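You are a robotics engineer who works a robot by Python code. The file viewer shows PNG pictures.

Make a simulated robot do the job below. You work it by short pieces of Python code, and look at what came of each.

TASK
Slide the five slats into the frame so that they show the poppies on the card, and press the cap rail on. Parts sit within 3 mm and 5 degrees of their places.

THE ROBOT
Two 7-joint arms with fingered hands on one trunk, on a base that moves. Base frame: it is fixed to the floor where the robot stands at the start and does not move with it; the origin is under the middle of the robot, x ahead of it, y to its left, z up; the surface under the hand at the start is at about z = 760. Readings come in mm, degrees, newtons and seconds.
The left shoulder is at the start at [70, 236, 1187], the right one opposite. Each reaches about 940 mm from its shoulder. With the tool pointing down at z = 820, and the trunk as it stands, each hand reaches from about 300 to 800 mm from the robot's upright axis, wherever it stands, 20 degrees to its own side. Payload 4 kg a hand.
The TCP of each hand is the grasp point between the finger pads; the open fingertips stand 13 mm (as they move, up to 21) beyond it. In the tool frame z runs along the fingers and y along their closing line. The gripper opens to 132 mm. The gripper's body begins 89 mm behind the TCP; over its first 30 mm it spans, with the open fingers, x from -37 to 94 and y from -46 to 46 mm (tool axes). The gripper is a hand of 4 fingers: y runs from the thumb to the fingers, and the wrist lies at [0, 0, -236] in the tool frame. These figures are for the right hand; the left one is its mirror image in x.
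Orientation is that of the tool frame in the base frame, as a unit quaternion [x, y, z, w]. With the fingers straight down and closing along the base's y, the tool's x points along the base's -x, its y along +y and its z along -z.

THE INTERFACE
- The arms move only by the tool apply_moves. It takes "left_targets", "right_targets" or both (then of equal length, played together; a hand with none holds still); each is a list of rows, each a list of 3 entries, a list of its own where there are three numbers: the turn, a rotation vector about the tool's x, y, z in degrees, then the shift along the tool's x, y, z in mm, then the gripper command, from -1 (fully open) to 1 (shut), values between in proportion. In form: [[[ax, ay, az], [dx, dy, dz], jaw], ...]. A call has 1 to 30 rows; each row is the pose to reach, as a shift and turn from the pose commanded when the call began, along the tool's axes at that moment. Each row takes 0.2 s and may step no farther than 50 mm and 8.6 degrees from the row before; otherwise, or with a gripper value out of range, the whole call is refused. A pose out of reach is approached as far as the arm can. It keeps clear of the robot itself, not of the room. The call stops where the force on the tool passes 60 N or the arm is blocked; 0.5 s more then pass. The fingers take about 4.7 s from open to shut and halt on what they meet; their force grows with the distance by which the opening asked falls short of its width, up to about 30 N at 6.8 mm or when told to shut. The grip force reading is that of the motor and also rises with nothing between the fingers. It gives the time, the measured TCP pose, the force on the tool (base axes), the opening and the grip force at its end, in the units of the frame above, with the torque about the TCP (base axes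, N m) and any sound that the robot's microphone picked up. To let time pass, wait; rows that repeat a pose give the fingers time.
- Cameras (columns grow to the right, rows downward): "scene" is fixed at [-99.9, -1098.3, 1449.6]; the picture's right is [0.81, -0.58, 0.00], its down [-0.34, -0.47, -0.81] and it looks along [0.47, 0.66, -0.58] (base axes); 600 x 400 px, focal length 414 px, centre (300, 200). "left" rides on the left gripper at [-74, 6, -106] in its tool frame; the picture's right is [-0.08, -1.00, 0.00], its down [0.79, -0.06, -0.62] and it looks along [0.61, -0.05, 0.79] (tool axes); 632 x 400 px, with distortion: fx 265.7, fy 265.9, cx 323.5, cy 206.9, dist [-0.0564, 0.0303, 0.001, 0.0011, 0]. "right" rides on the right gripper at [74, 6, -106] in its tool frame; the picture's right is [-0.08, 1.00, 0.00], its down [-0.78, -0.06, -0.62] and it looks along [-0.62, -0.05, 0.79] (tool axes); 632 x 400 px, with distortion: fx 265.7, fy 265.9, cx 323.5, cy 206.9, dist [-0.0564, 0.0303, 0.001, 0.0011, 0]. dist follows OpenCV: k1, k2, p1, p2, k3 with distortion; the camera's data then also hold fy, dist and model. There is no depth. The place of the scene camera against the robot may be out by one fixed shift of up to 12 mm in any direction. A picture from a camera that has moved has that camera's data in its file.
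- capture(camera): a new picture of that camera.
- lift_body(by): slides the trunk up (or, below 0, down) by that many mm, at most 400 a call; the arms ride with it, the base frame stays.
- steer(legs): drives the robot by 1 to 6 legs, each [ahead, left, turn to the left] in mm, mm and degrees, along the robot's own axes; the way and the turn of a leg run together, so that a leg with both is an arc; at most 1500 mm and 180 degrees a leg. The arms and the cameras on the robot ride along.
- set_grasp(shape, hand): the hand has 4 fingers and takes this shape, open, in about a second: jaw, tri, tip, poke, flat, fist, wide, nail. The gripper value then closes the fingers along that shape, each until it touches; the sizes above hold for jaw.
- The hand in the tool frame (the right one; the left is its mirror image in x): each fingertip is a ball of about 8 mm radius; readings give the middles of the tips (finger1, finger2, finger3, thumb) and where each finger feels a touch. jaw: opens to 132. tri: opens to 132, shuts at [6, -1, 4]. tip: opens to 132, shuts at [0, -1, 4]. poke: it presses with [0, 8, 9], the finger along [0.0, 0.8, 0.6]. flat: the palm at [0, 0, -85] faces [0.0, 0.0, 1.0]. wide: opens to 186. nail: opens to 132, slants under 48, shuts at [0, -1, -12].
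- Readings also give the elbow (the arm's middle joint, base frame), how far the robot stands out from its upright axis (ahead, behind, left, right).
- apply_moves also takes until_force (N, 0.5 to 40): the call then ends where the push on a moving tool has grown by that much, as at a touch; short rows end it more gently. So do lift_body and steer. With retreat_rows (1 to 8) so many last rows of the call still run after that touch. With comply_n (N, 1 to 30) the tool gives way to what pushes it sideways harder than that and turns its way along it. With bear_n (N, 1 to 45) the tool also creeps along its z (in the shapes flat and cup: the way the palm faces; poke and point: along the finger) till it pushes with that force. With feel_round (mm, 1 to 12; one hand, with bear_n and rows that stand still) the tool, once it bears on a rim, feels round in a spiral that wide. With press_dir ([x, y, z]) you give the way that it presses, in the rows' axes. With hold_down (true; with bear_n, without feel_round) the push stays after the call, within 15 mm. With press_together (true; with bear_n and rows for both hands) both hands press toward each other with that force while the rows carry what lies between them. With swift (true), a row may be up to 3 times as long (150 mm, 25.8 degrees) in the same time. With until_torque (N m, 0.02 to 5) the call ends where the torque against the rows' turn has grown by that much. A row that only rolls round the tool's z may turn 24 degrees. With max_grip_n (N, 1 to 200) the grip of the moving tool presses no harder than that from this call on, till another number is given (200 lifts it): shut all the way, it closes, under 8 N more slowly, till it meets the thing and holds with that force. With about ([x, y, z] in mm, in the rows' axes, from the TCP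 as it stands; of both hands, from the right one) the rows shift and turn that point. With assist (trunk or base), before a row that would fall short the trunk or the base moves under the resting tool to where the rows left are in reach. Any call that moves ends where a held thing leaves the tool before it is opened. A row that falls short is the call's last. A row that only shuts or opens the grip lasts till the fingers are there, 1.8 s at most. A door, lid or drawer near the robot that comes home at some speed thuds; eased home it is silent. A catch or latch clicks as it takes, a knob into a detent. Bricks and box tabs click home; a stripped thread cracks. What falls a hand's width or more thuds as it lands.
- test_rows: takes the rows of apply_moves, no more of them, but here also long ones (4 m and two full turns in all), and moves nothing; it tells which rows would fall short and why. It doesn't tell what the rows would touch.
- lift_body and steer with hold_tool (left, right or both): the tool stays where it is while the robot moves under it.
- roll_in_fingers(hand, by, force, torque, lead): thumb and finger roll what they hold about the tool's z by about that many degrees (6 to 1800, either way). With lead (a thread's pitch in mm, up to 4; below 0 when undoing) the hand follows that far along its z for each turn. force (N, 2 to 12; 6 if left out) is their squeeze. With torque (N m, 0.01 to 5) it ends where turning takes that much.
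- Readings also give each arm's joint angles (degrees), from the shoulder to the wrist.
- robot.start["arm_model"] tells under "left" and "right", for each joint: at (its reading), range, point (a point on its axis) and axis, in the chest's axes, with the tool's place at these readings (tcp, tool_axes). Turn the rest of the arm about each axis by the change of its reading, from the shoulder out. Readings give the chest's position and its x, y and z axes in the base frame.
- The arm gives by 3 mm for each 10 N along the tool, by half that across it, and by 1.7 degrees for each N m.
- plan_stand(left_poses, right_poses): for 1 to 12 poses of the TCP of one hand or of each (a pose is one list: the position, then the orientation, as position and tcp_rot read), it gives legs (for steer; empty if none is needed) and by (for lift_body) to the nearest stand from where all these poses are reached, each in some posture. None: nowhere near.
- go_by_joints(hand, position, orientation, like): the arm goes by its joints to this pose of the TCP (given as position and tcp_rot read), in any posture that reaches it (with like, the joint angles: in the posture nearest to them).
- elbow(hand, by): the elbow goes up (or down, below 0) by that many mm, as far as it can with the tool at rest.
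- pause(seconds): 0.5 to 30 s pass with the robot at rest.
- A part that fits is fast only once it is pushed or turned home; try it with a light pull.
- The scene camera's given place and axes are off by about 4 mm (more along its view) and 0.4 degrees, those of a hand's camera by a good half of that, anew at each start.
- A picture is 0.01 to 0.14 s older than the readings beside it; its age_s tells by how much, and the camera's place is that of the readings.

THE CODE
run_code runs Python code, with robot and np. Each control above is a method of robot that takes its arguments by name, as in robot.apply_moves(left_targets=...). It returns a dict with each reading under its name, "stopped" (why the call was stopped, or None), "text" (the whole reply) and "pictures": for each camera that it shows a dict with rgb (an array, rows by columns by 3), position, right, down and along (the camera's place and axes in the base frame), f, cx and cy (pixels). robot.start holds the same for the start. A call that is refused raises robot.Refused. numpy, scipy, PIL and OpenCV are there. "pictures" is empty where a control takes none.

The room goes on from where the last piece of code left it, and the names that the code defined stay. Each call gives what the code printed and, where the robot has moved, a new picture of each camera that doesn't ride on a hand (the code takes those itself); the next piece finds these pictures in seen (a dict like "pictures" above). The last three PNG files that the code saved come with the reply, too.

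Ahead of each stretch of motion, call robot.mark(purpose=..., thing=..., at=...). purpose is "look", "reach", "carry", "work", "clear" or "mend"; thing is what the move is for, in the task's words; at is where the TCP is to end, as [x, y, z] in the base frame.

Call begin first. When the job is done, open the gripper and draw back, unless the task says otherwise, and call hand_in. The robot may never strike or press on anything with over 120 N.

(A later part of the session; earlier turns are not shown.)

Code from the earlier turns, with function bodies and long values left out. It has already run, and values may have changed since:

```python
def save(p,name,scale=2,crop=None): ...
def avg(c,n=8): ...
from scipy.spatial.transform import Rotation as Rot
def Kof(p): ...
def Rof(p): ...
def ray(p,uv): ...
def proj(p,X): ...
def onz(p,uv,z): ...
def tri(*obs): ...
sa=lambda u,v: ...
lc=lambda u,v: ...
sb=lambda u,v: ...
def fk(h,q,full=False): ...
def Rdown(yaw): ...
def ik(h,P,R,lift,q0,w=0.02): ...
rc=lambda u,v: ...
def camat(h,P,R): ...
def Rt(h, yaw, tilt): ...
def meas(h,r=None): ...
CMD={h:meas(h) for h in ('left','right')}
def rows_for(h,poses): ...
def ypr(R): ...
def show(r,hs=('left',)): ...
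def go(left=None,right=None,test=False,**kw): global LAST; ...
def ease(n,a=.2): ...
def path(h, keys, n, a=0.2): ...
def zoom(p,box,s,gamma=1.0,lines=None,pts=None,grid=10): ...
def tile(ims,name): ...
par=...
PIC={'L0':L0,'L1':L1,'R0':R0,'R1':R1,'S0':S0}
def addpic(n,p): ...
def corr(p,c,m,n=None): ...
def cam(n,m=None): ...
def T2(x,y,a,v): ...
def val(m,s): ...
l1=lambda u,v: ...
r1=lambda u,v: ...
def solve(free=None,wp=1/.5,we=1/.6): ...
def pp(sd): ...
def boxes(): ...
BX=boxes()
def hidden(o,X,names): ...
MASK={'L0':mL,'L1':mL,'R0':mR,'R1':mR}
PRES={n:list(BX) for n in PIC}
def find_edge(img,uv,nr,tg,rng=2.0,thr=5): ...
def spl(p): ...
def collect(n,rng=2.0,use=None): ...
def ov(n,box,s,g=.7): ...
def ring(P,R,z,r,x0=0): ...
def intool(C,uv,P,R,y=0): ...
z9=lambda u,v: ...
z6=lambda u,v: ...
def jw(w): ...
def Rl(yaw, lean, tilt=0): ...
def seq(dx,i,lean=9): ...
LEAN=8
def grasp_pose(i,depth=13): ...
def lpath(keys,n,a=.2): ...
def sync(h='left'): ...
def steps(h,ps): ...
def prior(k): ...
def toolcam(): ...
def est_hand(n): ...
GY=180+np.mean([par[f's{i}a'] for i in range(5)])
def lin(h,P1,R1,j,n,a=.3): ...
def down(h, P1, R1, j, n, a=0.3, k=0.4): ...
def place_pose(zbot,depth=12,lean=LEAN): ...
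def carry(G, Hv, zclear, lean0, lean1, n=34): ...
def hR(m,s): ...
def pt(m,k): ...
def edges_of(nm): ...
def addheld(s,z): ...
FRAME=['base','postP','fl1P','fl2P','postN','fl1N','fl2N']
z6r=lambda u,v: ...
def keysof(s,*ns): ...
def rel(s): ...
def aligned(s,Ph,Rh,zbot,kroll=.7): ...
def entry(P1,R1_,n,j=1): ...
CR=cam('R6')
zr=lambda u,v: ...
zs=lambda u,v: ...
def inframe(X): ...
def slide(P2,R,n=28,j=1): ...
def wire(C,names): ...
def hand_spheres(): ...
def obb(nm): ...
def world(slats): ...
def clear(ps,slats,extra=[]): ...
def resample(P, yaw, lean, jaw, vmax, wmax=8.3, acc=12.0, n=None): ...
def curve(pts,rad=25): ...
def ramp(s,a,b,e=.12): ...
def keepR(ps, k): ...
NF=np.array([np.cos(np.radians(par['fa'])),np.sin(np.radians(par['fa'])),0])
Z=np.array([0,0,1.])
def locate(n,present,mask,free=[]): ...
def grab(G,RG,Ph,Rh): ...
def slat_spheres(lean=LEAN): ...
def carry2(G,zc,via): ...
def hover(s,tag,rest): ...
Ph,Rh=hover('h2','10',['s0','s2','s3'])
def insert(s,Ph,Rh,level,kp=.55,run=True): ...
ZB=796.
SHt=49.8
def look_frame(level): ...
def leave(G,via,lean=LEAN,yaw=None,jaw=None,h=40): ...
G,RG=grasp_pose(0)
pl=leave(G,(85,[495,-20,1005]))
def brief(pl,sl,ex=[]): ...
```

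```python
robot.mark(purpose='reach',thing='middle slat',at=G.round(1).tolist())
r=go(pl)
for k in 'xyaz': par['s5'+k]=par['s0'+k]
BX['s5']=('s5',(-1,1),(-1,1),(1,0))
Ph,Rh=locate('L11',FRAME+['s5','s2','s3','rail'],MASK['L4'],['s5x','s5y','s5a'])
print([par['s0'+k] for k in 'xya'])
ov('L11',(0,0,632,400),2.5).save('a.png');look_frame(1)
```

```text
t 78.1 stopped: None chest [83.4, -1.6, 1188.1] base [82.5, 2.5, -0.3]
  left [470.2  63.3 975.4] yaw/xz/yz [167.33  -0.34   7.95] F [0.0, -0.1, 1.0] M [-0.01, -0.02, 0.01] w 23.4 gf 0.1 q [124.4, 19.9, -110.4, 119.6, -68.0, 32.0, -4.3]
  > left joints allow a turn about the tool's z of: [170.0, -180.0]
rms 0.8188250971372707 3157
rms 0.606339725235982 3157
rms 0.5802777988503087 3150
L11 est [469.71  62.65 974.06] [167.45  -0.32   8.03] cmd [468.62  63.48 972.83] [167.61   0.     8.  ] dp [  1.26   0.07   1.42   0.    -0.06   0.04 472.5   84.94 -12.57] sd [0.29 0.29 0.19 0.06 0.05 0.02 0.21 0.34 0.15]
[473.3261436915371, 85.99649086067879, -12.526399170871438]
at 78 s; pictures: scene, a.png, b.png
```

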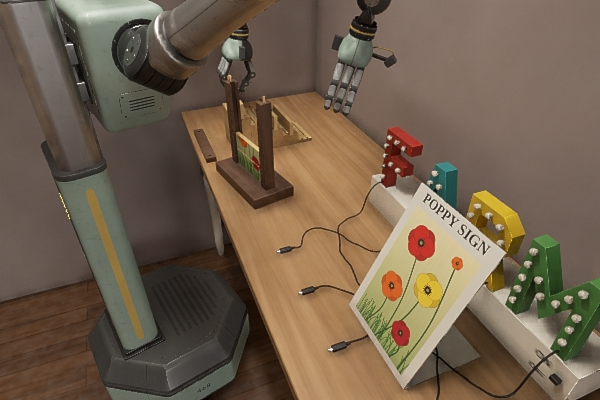

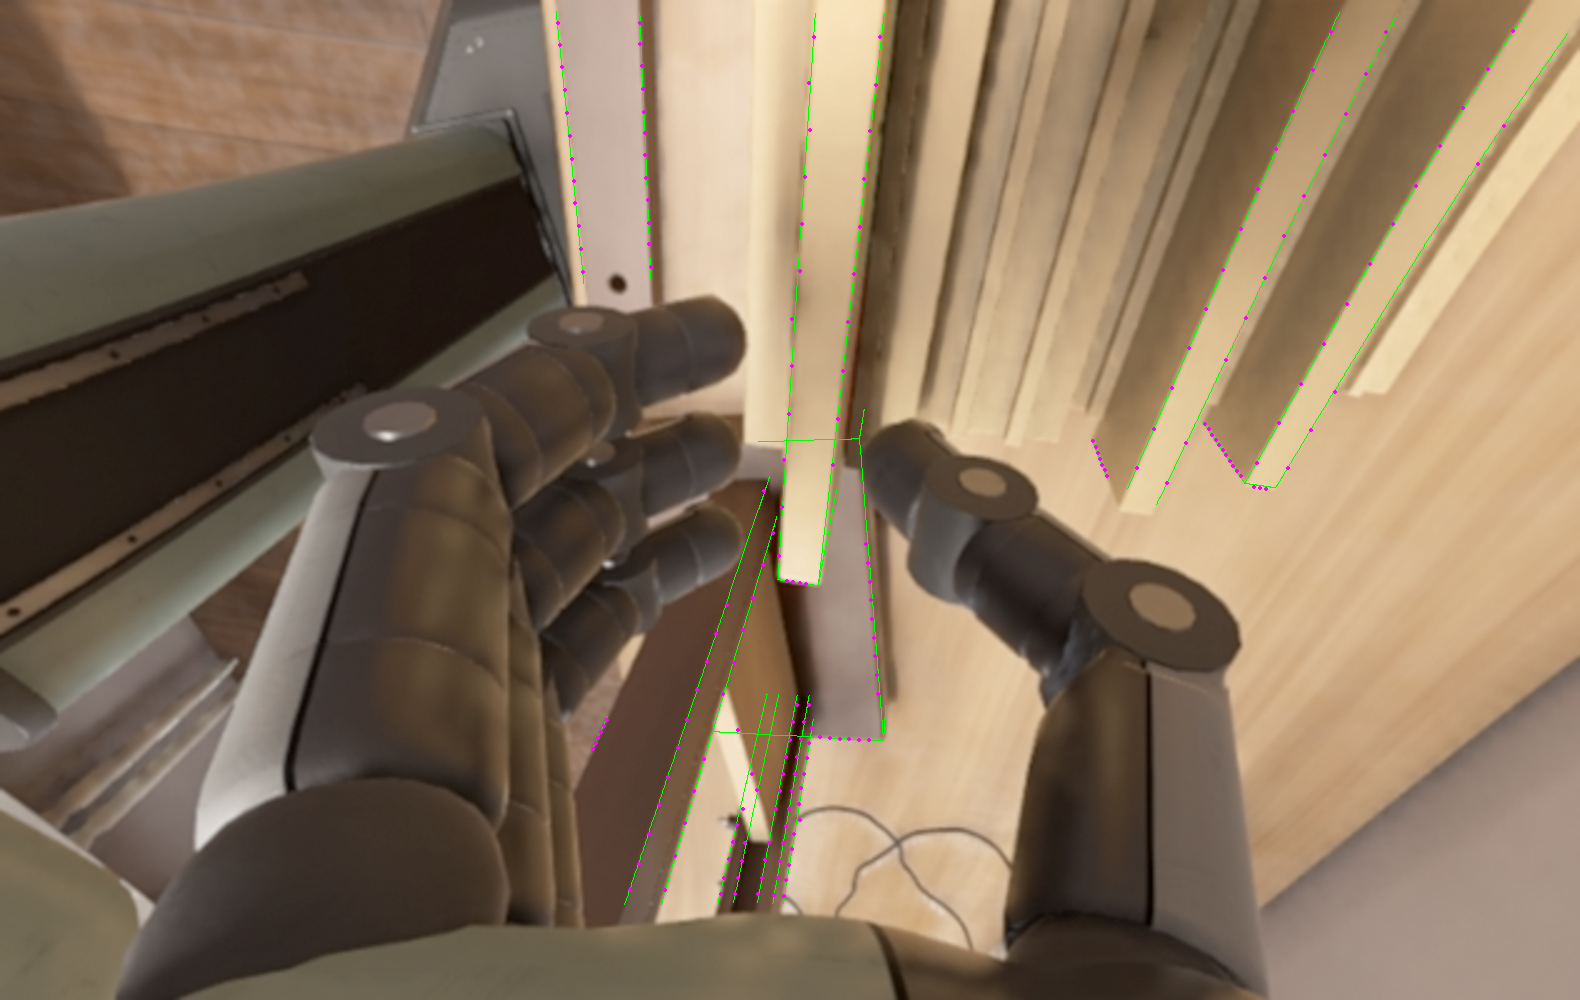

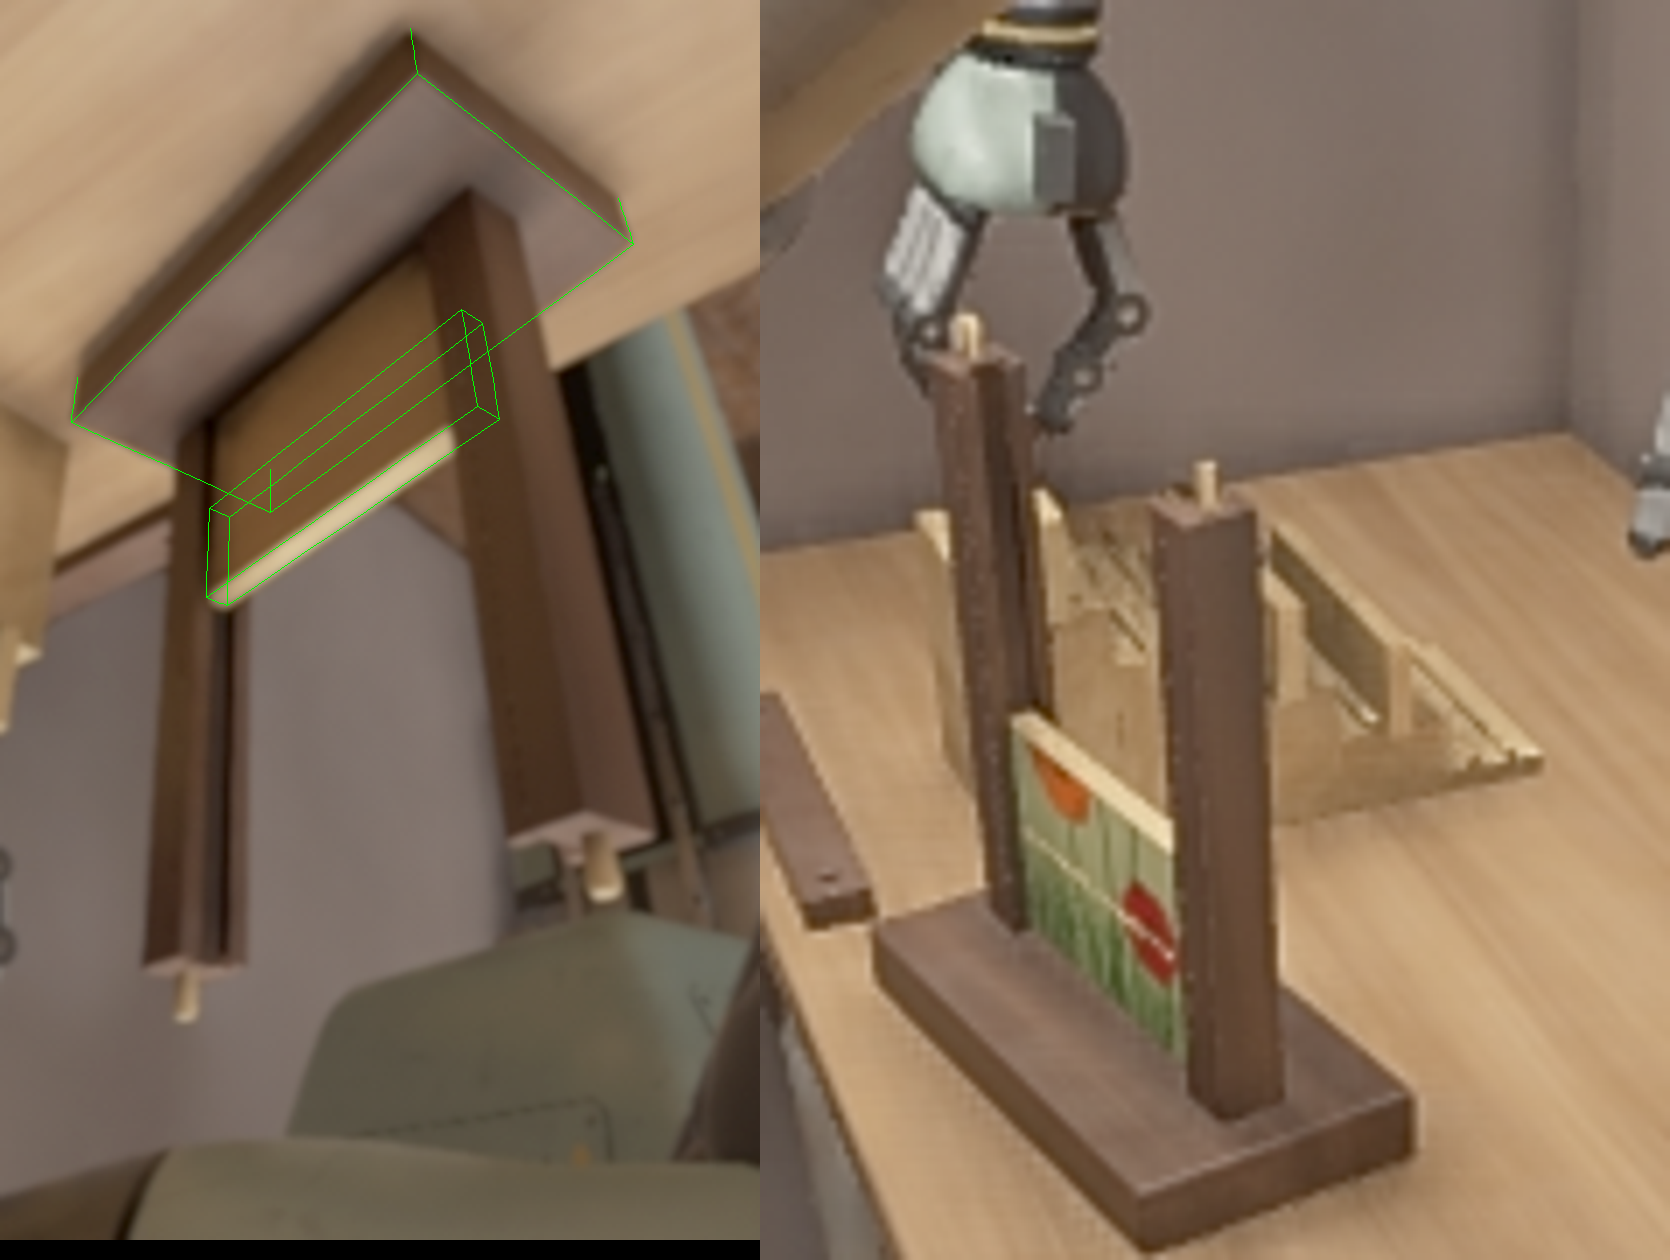

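```python
G,RG=grasp_pose(5)
r=grab(G,RG,Ph,Rh)
def carry2(G,zc,via):
    Hv,RH=place_pose(par['fzt']+10,lean=7.5);Hv=Hv+[1.3,-1.3,0];top=Hv[2]+27
    Pp,s,L=curve([G,np.r_[G[:2],zc],np.r_[via,top-6],np.r_[Hv[:2],top+2],Hv],22)
    u=ramp(s,L[1]-15,L[3]);w=ramp(s,L[1],L[3])
    return resample(Pp,GY+(par['fa']-.25-GY)*u,LEAN+(7.5-LEAN)*w,1,30,8.5,12)
pl=carry2(G,G[2]+65,[465,-20]);brief(pl,['s2','s3'],slat_spheres())
save(avg('left'),'a.png',2)
```

```text
t 80.6 stopped: None chest [83.5, -1.6, 1187.8] base [82.5, 2.5, -0.3]
  left [468.6  62.4 933.6] yaw/xz/yz [167.89  -0.23   7.77] F [-0.6, -0.6, 0.4] M [-0.02, -0.01, -0.01] w 23.4 gf 0.1 q [120.5, 18.8, -113.4, 120.5, -64.9, 25.9, -2.5]
  > left joints allow a turn about the tool's z of: [170.0, -170.0]
t 82.3 stopped: None chest [83.7, -1.6, 1187.8] base [82.5, 2.5, -0.3]
  left [468.7  62.3 933.4] yaw/xz/yz [167.88  -0.07   7.76] F [0.2, -0.1, -0.3] M [-0.03, -0.03, 0.02] w 8.4 gf 20.0 q [120.5, 18.8, -113.4, 120.5, -64.9, 25.9, -2.6]
  > left_mean force: [0.18, -0.07, 0.14]
  > left_touch: [[-22.6, 5.2, 3.6], [0.1, 6.5, 4.2], [23.7, 5.8, 3.5], [-0.1, -6.2, 4.2]]
  > right_mean force: [0.1, 0.14, -0.02]
  > left joints allow a turn about the tool's z of: [170.0, -170.0]
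26 (np.float64(27.487490922343795), np.float64(8.32144931688734))
{'postP': (12.6, 26, 'slat'), 'fl1P': (11.8, 26, 'slat'), 'fl2P': (12.7, 26, 'slat'), 'postN': (11.7, 26, 'slat'), 'fl1N': (12.0, 26, 'slat'), 'fl2N': (12.4, 26, 'slat'), 'dowel1': (8.4, 26, 'slat'), 'dowel-1': (5.9, 26, 'slat'), 'step0': (0.4, 1, 'slat')}
[468.  62. 939.] 168; [468.  62. 956.] 168; [468.  62. 983.] 168; [ 468.   56. 1007.] 161; [ 467.   48. 1019.] 153; [ 467.   41. 1029.] 145; [ 467.   34. 1040.] 136; [ 467.   27. 1051.] 128; [ 466.   20. 1061.] 120; [ 466.   13. 1072.] 111; [ 466.    6. 1083.] 103; [ 466.   -2. 1093.] 95; [ 465.   -9. 1104.] 87; [ 464.  -17. 1113.] 78; [ 460.  -25. 1119.] 70; [ 455.  -35. 1122.] 62; [ 448.  -46. 1123.] 53; [ 441.  -57. 1124.] 45; [ 434.  -67. 1124.] 37; [ 427.  -78. 1125.] 28; [ 420.  -89. 1126.] 20; [ 413. -100. 1127.] 12; [ 405. -112. 1127.] 4; [ 394. -129. 1122.] 358; [ 392. -133. 1106.] 358; [ 392. -133. 1100.] 358; every row is in reach
left fingertips at the last pose, as now bent (base frame): [[404.0, -156.0, 1097.0], [405.0, -133.0, 1097.0], [406.0, -110.0, 1097.0], [380.0, -132.0, 1096.0]]
at 82 s; pictures: scene, a.png
```

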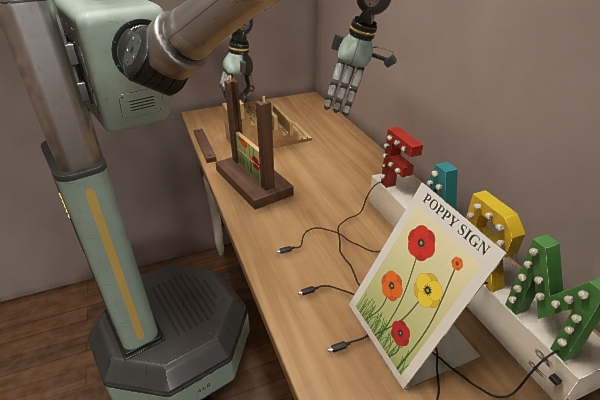

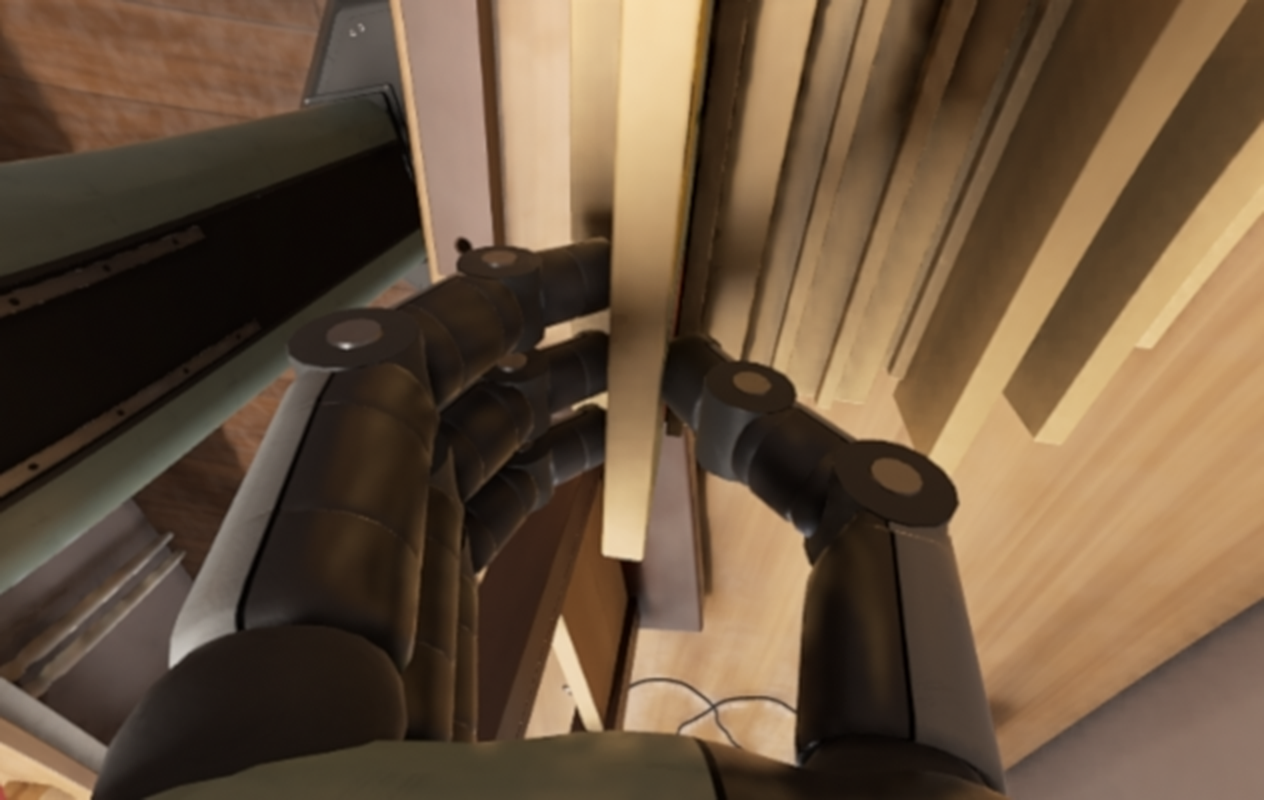

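```python
robot.mark(purpose='carry',thing='middle slat',at=place_pose(ZB+2*SHt)[0].round(1).tolist())
r=go(pl)
Ph,Rh=hover('h3','12',['s2','s3'])
```

```text
t 88.0 stopped: None chest [82.0, -2.5, 1187.3] base [82.5, 2.5, -0.3]
  left [ 391.4 -133.  1100.1] yaw/xz/yz [358.47  -0.14   7.38] F [-0.6, 0.0, 0.7] M [0.01, 0.0, -0.02] w 8.4 gf 20.0 q [155.7, -6.4, -101.9, 110.3, -45.5, 45.9, -141.6]
  > left_touch: [[-23.3, 6.4, 3.2], [-0.4, 6.0, 3.6], [23.1, 6.3, 4.1], [0.2, -5.7, 3.9]]
  > left joints allow a turn about the tool's z of: [40.0, -320.0]
rms 0.7338290083651207 3563
rms 0.5964061902986652 3570
rms 0.5732729625561973 3567
rms 0.5732784771470871 3566
h3x=391.71±0.20  h3y=-156.42±0.30  h3z=1060.16±0.25  h3a=-0.65±0.10  h3b=-0.44±0.17  h3c=0.50±0.20
h3 bottom centre in frame [ 1.76 -1.86 12.76] dyaw 0.9 roll -0.44 pitch 0.5
est [ 390.97 -132.46 1100.14] [358.64  -0.18   7.59] cmd [ 391.73 -132.82 1099.91]
L12 [-0.48  0.05  0.36  0.01  0.02  0.16]
R12 [-0.57  0.15  0.02 -0.04  0.   -0.02]
S12 [ 0.15 -0.02 -0.    0.    0.01  0.03]
at 88 s; pictures: scene, a.png, b.png
```

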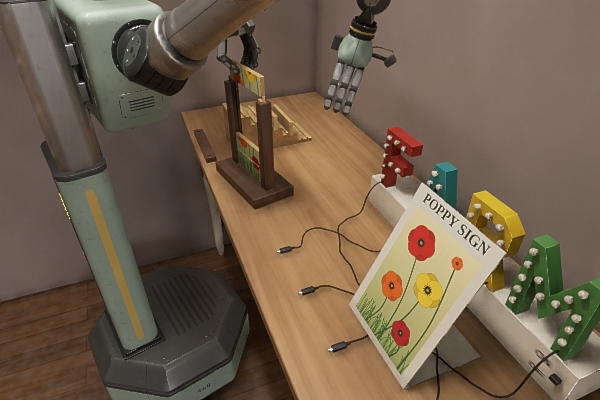

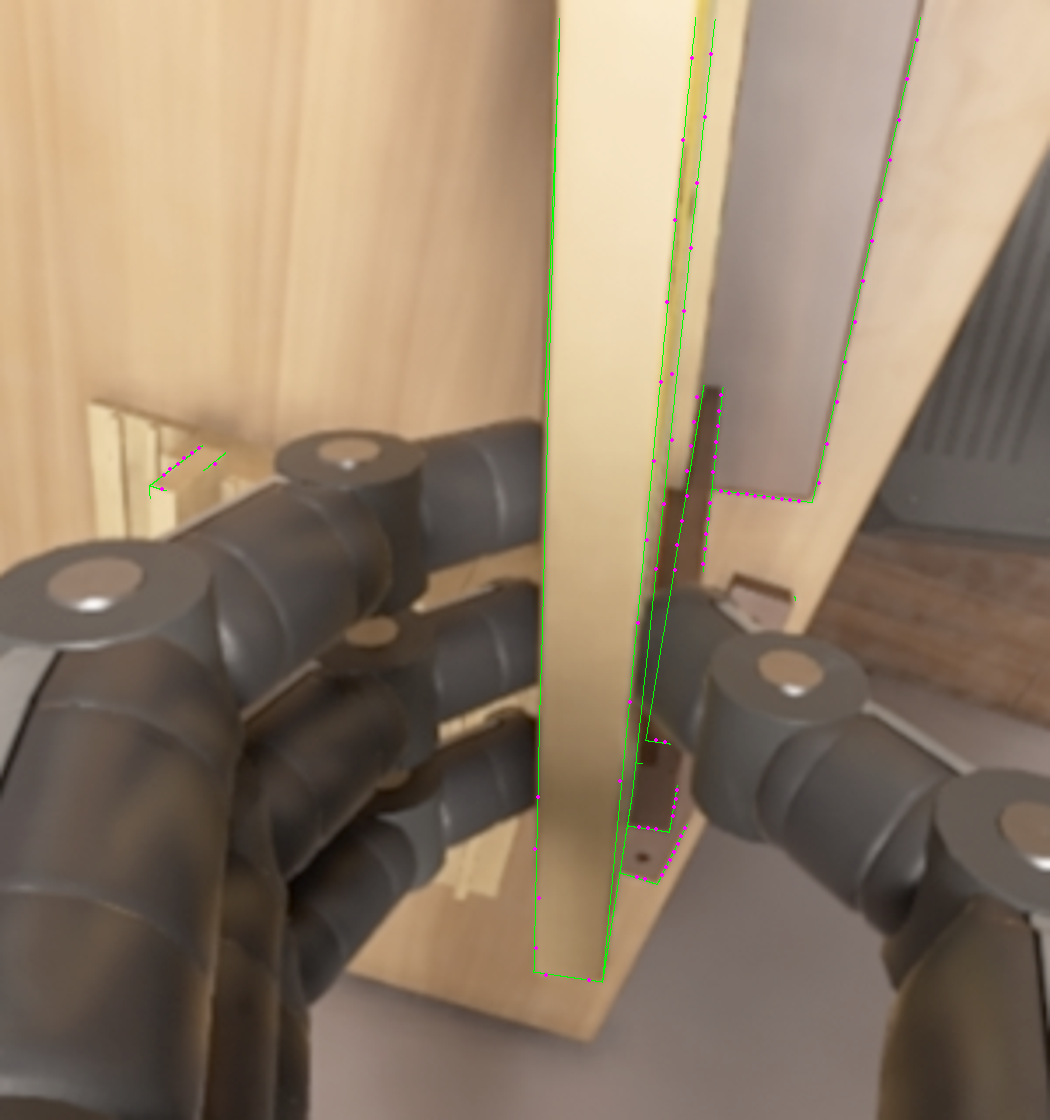

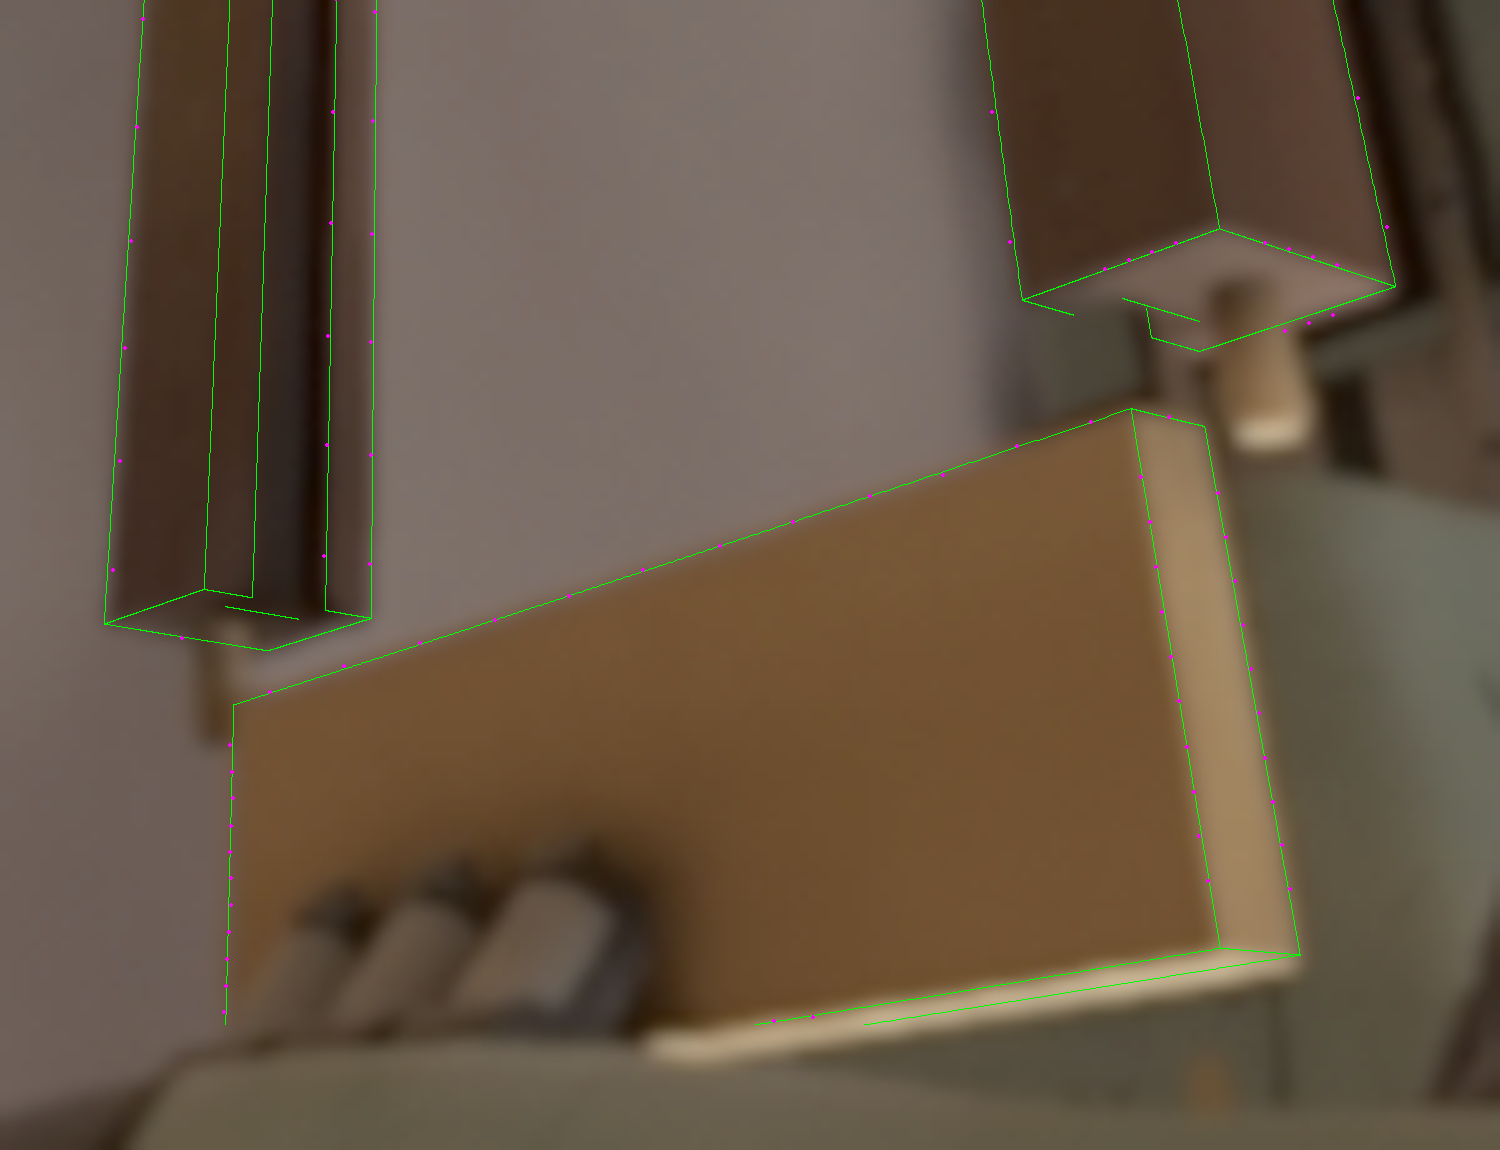

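```python
SHt=49.5
P1,R1_=insert('h3',Ph,Rh,2)
look_frame(2)
G,RG=grasp_pose(3)
pl=leave(G,(55,[G[0]-40,G[1]-60,955]));brief(pl,['s2','s3','hT'])
```

```text
seat at [ 389.86 -130.37  934.87] [357.77  -0.46   7.28] 30
{'postP': (20.1, 30, 'palm'), 'fl1P': (14.9, 28, 'palm'), 'fl2P': (13.4, 27, 'palm'), 'postN': (14.8, 30, 'cam'), 'fl1N': (13.8, 30, 'cam'), 'fl2N': (9.5, 30, 'cam'), 'dowel-1': (19.7, 27, 'cam')}
t 96.6 stopped: stopped in row 29 (left hand): the force on the tool changed by as much as was asked; the commanded pose now lies on the row's line, as far along as the tool got chest [82.2, -2.7, 1186.8] base [82.5, 2.5, -0.3]
  left [ 390.7 -130.2  937.2] yaw/xz/yz [357.34  -0.24   7.22] F [-1.4, -0.2, -1.3] M [-0.05, 0.02, -0.02] w 8.1 gf 19.9 q [130.4, -14.6, -104.3, 115.4, -55.1, 18.8, -140.5]
  > left_touch: [[-23.8, 5.6, 4.1], [-0.1, 5.1, 3.7], [23.0, 4.8, 4.5], [-0.2, -6.7, 4.2]]
  > left joints allow a turn about the tool's z of: [30.0, -320.0]
  > stopped in row 29 (left hand): the force on the tool changed by as much as was asked; the commanded pose now lies on the row's line, as far along as the tool got
30 (np.float64(27.148829631476236), np.float64(8.256715552017729))
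{'postP': (20.1, 2, 'palm'), 'fl1P': (14.9, 1, 'palm'), 'fl2P': (13.4, 1, 'palm'), 'postN': (17.7, 1, 'cam'), 'fl1N': (17.4, 1, 'cam'), 'fl2N': (13.6, 1, 'cam'), 's2': (13.2, 30, 'f'), 's3': (20.5, 30, 't'), 'hT': (5.5, 1, 'f'), 'dowel-1': (19.7, 1, 'cam')}
[ 390. -130.  936.] 358; [ 390. -130.  936.] 358; [ 390. -130.  943.] 358; [ 390. -130.  963.] 358; [ 408. -131.  981.] 358; [ 434. -132.  985.] 358; [ 461. -132.  989.] 358; [ 481. -128.  989.] 5; [ 491. -122.  987.] 13; [ 499. -115.  985.] 21; [ 507. -108.  982.] 29; [ 515. -100.  980.] 38; [523. -93. 977.] 46; [531. -85. 974.] 54; [539. -78. 972.] 62; [547. -71. 969.] 71; [555. -63. 966.] 79; [563. -56. 964.] 87; [571. -48. 961.] 95; [579. -41. 958.] 103; [586. -33. 955.] 112; [593. -25. 951.] 120; [599. -17. 946.] 128; [604.  -9. 941.] 136; [610.  -1. 936.] 145; [615.   8. 931.] 153; [621.  16. 925.] 161; [628.  27. 909.] 168; [629.  28. 890.] 168; [629.  28. 883.] 168; every row is in reach
left fingertips at the last pose, as now bent (base frame): [[626.0, 53.0, 882.0], [621.0, 30.0, 881.0], [617.0, 7.0, 882.0], [644.0, 25.0, 878.0]]
at 97 s; pictures: scene, b.png
```

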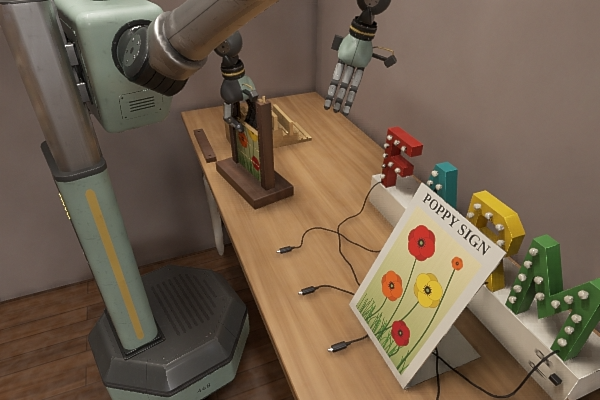

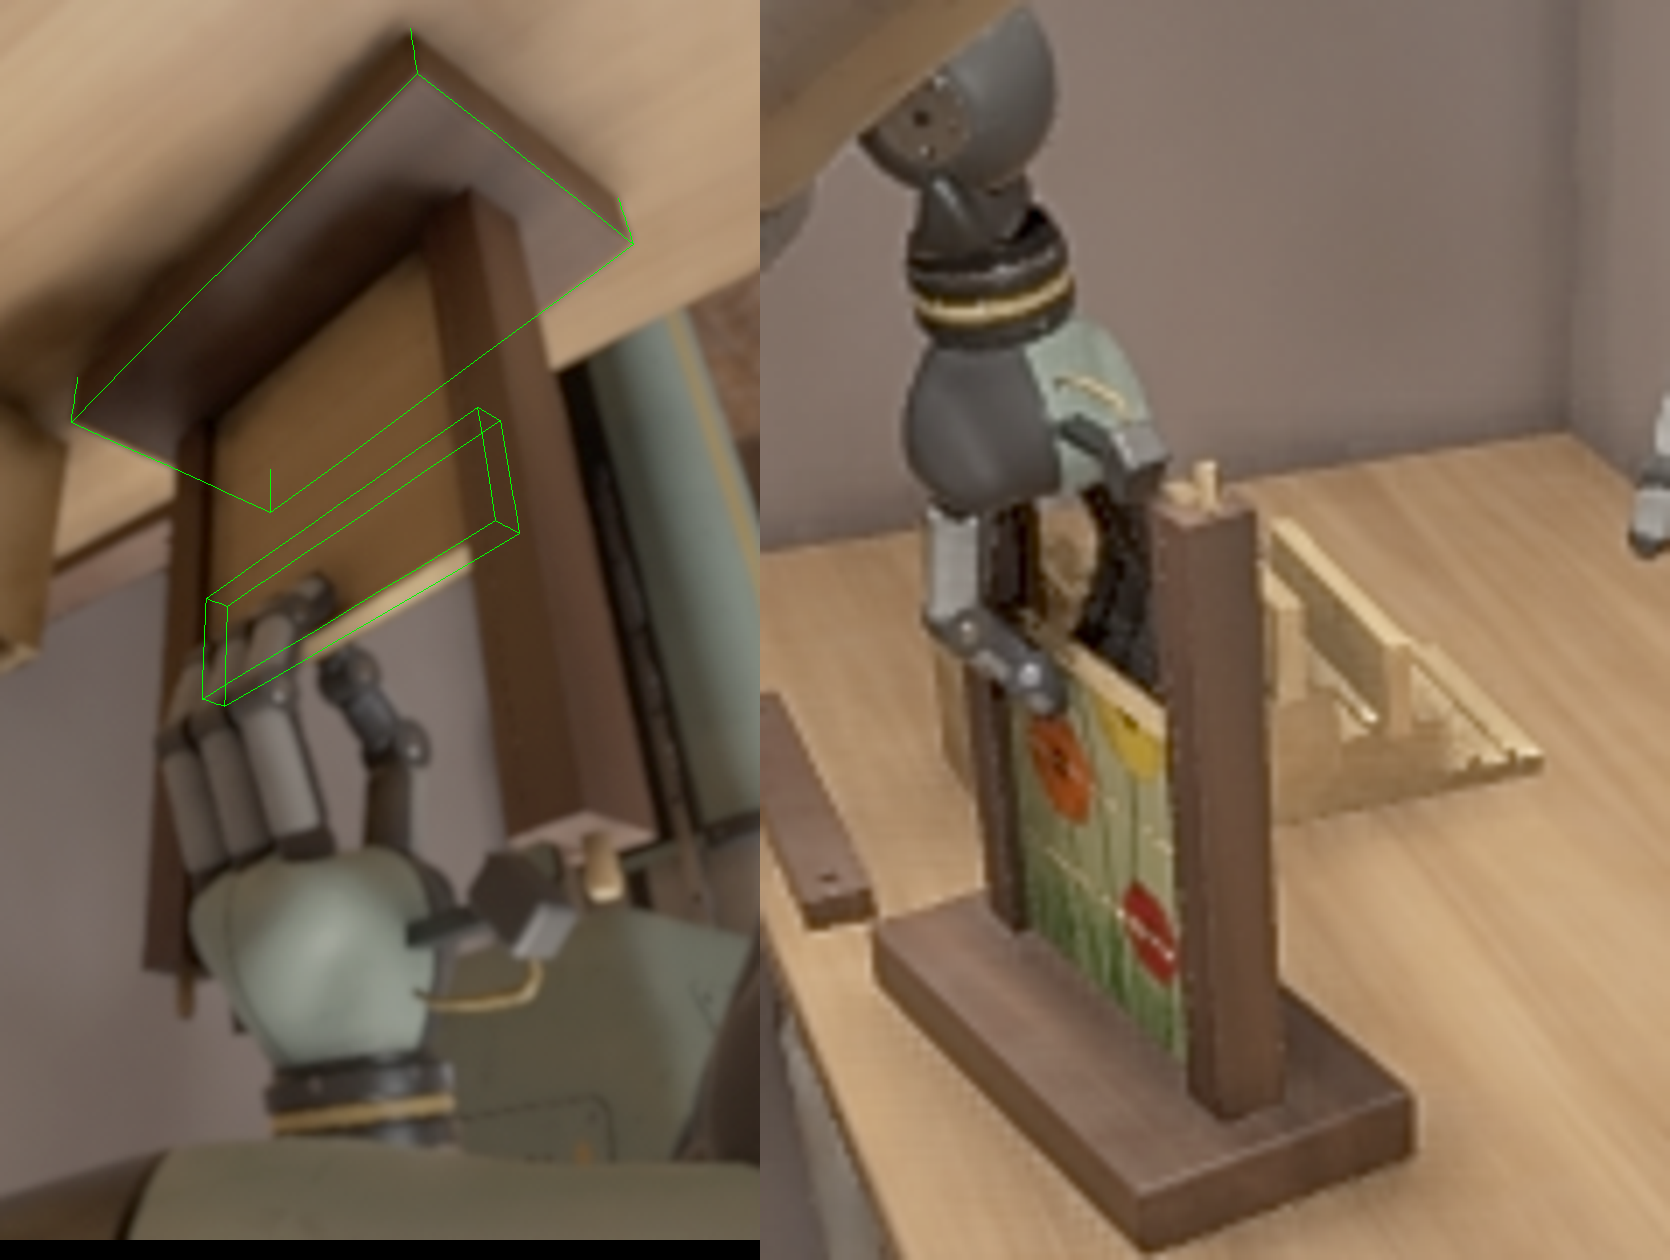

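```python
robot.mark(purpose='reach',thing='fourth slat from the bottom',at=G.round(1).tolist())
r=go(pl)
Ph,Rh=locate('L13',FRAME+['s2','s3'],MASK['L4'])
ov('L13',(0,0,632,400),2.5).save('a.png');look_frame(2)
```

```text
t 104.1 stopped: None chest [84.3, -1.4, 1186.1] base [82.5, 2.5, -0.3]
  left [631.6  27.6 883.4] yaw/xz/yz [167.3   -0.02   7.92] F [0.0, -0.7, 0.4] M [0.01, -0.01, 0.01] w 22.6 gf 0.1 q [108.3, 3.7, -119.6, 76.7, -70.7, 30.8, -31.5]
  > left joints allow a turn about the tool's z of: [160.0, -210.0]
rms 0.6287139983328923 3625
rms 0.579193674822761 3627
rms 0.576784393401396 3626
L13 est [631.31  26.92 882.28] [167.33   0.04   7.93] cmd [629.41  28.46 883.05] [167.61   0.     8.  ] dp [ 1.26 -0.55 -0.17  0.11 -0.01 -0.03] sd [0.22 0.34 0.27 0.09 0.07 0.06]
at 104 s; pictures: scene, a.png, b.png
```

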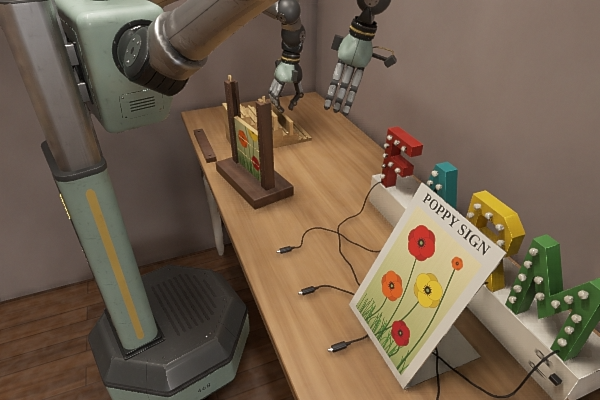

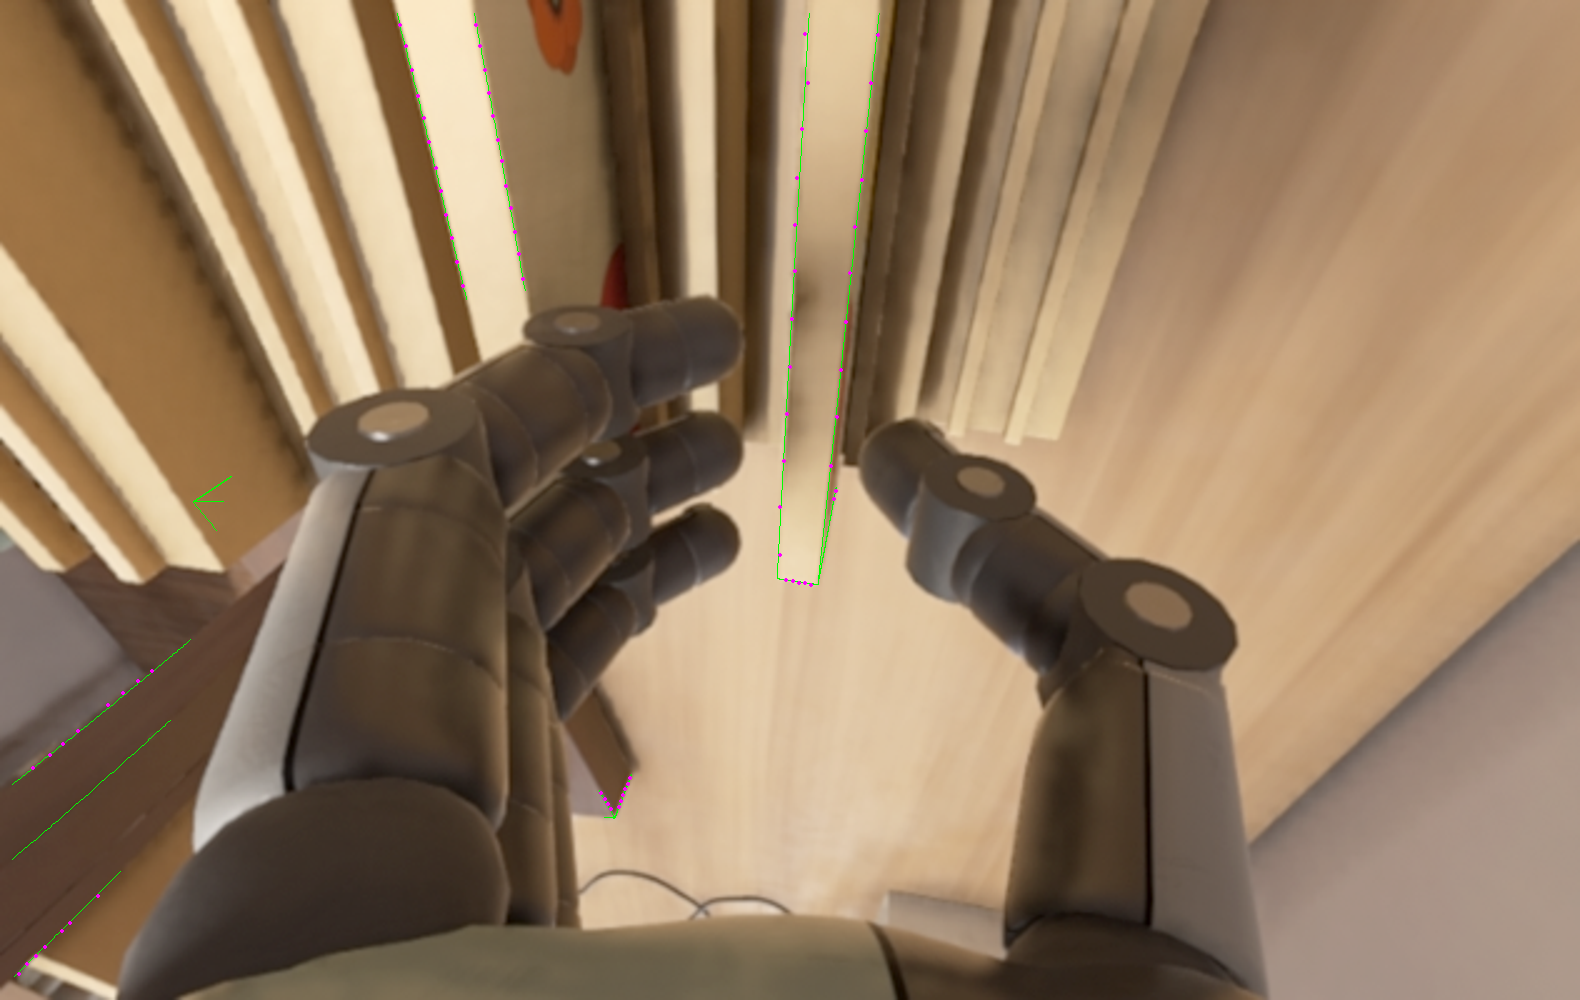

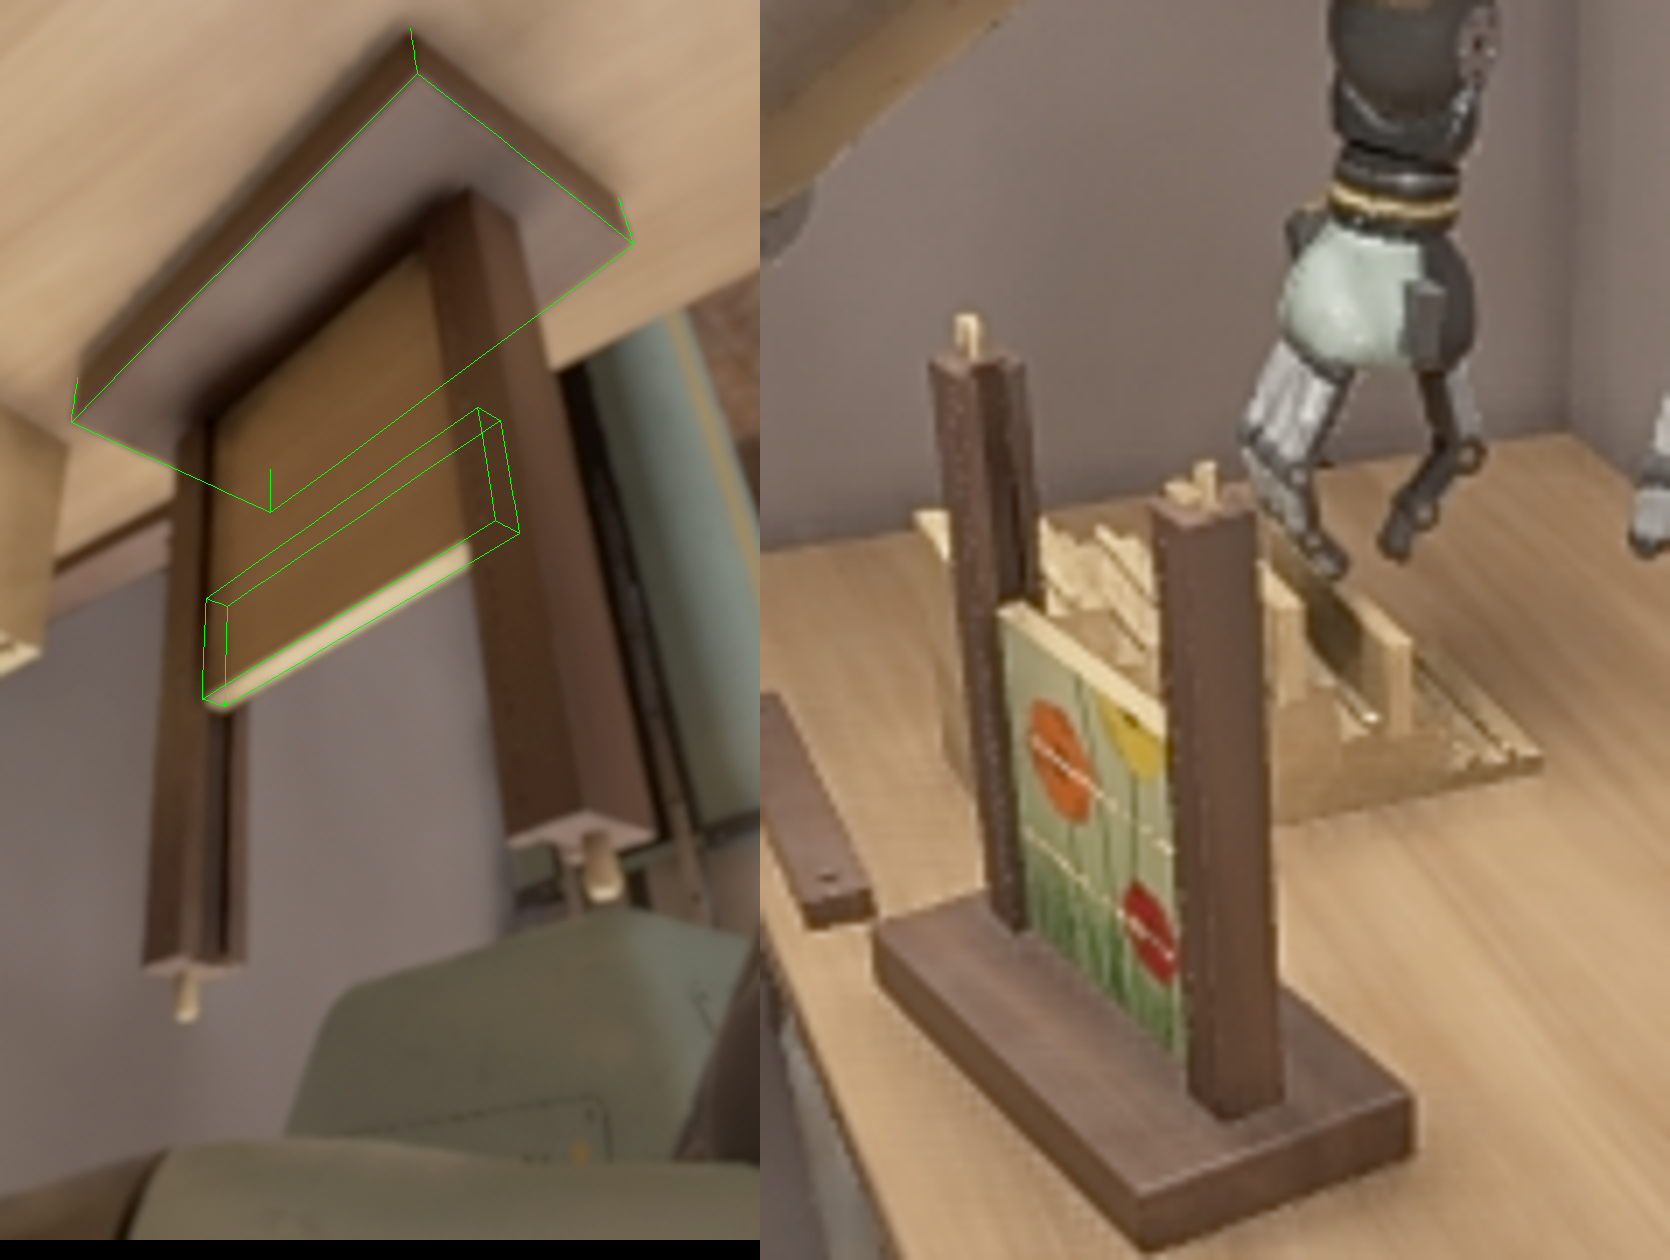

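```python
r=grab(G,RG,Ph,Rh)
assert r['stopped'] is None and len(r.get('left_touch',[]))==4 and 6<r['left_gripper_width']<12
pl=carry2(G,G[2]+95,[505,-45]);brief(pl,['s2'],slat_spheres())
robot.mark(purpose='carry',thing='fourth slat from the bottom',at=place_pose(ZB+3*SHt)[0].round(1).tolist())
r=go(pl)
Ph,Rh=hover('h4','14',['s2'])
```

```text
t 106.4 stopped: None chest [84.4, -1.4, 1186.1] base [82.5, 2.5, -0.3]
  left [630.3  29.5 844.1] yaw/xz/yz [167.3   -0.02   7.92] F [0.1, -0.1, 0.2] M [0.02, -0.03, 0.01] w 22.6 gf 0.0 q [104.4, 3.7, -120.8, 76.2, -68.3, 27.5, -31.1]
  > left joints allow a turn about the tool's z of: [160.0, -210.0]
t 107.9 stopped: None chest [84.5, -1.4, 1186.1] base [82.5, 2.5, -0.3]
  left [630.2  29.4 843.9] yaw/xz/yz [167.3   -0.02   7.92] F [-1.0, 0.4, -1.1] M [-0.04, 0.0, 0.02] w 6.8 gf 20.0 q [104.4, 3.7, -120.8, 76.2, -68.3, 27.5, -31.1]
  > left_mean force: [0.04, -0.23, 0.25]
  > left_touch: [[-23.2, 5.8, 5.4], [-0.7, 6.0, 4.5], [23.2, 5.9, 4.1], [0.3, -5.7, 3.8]]
  > right_mean force: [0.35, 0.04, 0.05]
  > left joints allow a turn about the tool's z of: [160.0, -210.0]
27 (np.float64(29.662938150175314), np.float64(8.440283446690204))
{'postP': (12.6, 27, 'slat'), 'fl1P': (11.8, 27, 'slat'), 'fl2P': (12.7, 27, 'slat'), 'postN': (11.7, 27, 'slat'), 'fl1N': (12.0, 27, 'slat'), 'fl2N': (12.4, 27, 'slat'), 's2': (2.8, 1, 'f'), 'dowel1': (8.4, 27, 'slat'), 'dowel-1': (5.9, 27, 'slat'), 'step2': (4.4, 1, 'f'), 'step3': (0.5, 1, 'slat')}
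[629.  28. 849.] 168; [629.  28. 867.] 168; [629.  28. 895.] 168; [629.  28. 924.] 168; [620.  23. 951.] 162; [610.  17. 966.] 154; [601.  12. 980.] 145; [592.   6. 993.] 137; [ 583.    1. 1007.] 129; [ 574.   -4. 1020.] 120; [ 565.  -10. 1033.] 112; [ 555.  -15. 1047.] 103; [ 546.  -21. 1060.] 95; [ 537.  -26. 1074.] 87; [ 528.  -31. 1087.] 78; [ 519.  -37. 1101.] 70; [ 509.  -43. 1112.] 61; [ 498.  -51. 1120.] 53; [ 485.  -61. 1122.] 44; [ 471.  -71. 1123.] 36; [ 458.  -81. 1124.] 28; [ 444.  -92. 1125.] 19; [ 431. -102. 1126.] 11; [ 415. -115. 1127.] 3; [ 396. -130. 1122.] 358; [ 392. -133. 1106.] 358; [ 392. -133. 1100.] 358; every row is in reach
left fingertips at the last pose, as now bent (base frame): [[404.0, -156.0, 1098.0], [405.0, -133.0, 1098.0], [406.0, -110.0, 1098.0], [380.0, -132.0, 1096.0]]
t 113.8 stopped: None chest [83.2, -2.4, 1187.7] base [82.5, 2.5, -0.3]
  left [ 393.  -134.3 1101.2] yaw/xz/yz [357.97  -0.03   7.46] F [0.2, 0.3, -0.5] M [-0.04, 0.01, 0.01] w 6.6 gf 20.3 q [155.5, -6.5, -101.7, 110.0, -45.9, 46.1, -142.1]
  > left_touch: [[-22.7, 5.6, 5.2], [-0.3, 6.1, 4.2], [22.3, 5.8, 4.4], [0.2, -5.9, 3.9]]
  > left joints allow a turn about the tool's z of: [40.0, -320.0]
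rms 0.6949864296571565 4035
rms 0.6095026366737257 4051
rms 0.5761047015603694 4036
rms 0.5756214366761623 4038
h4x=390.68±0.20  h4y=-155.00±0.30  h4z=1059.63±0.25  h4a=-1.38±0.10  h4b=-0.15±0.16  h4c=0.40±0.20
h4 bottom centre in frame [ 0.69 -0.47 12.23] dyaw 0.17 roll -0.15 pitch 0.4
est [ 390.37 -132.74 1100.2 ] [358.3   -0.09   7.53] cmd [ 391.73 -132.82 1099.91]
L14 [-1.07 -0.44 -0.35 -0.05 -0.04  0.2 ]
R14 [-0.27  0.11 -0.15 -0.04  0.   -0.01]
S14 [ 0.08 -0.01  0.12  0.    0.01  0.05]
at 114 s; pictures: scene, a.png, b.png
```

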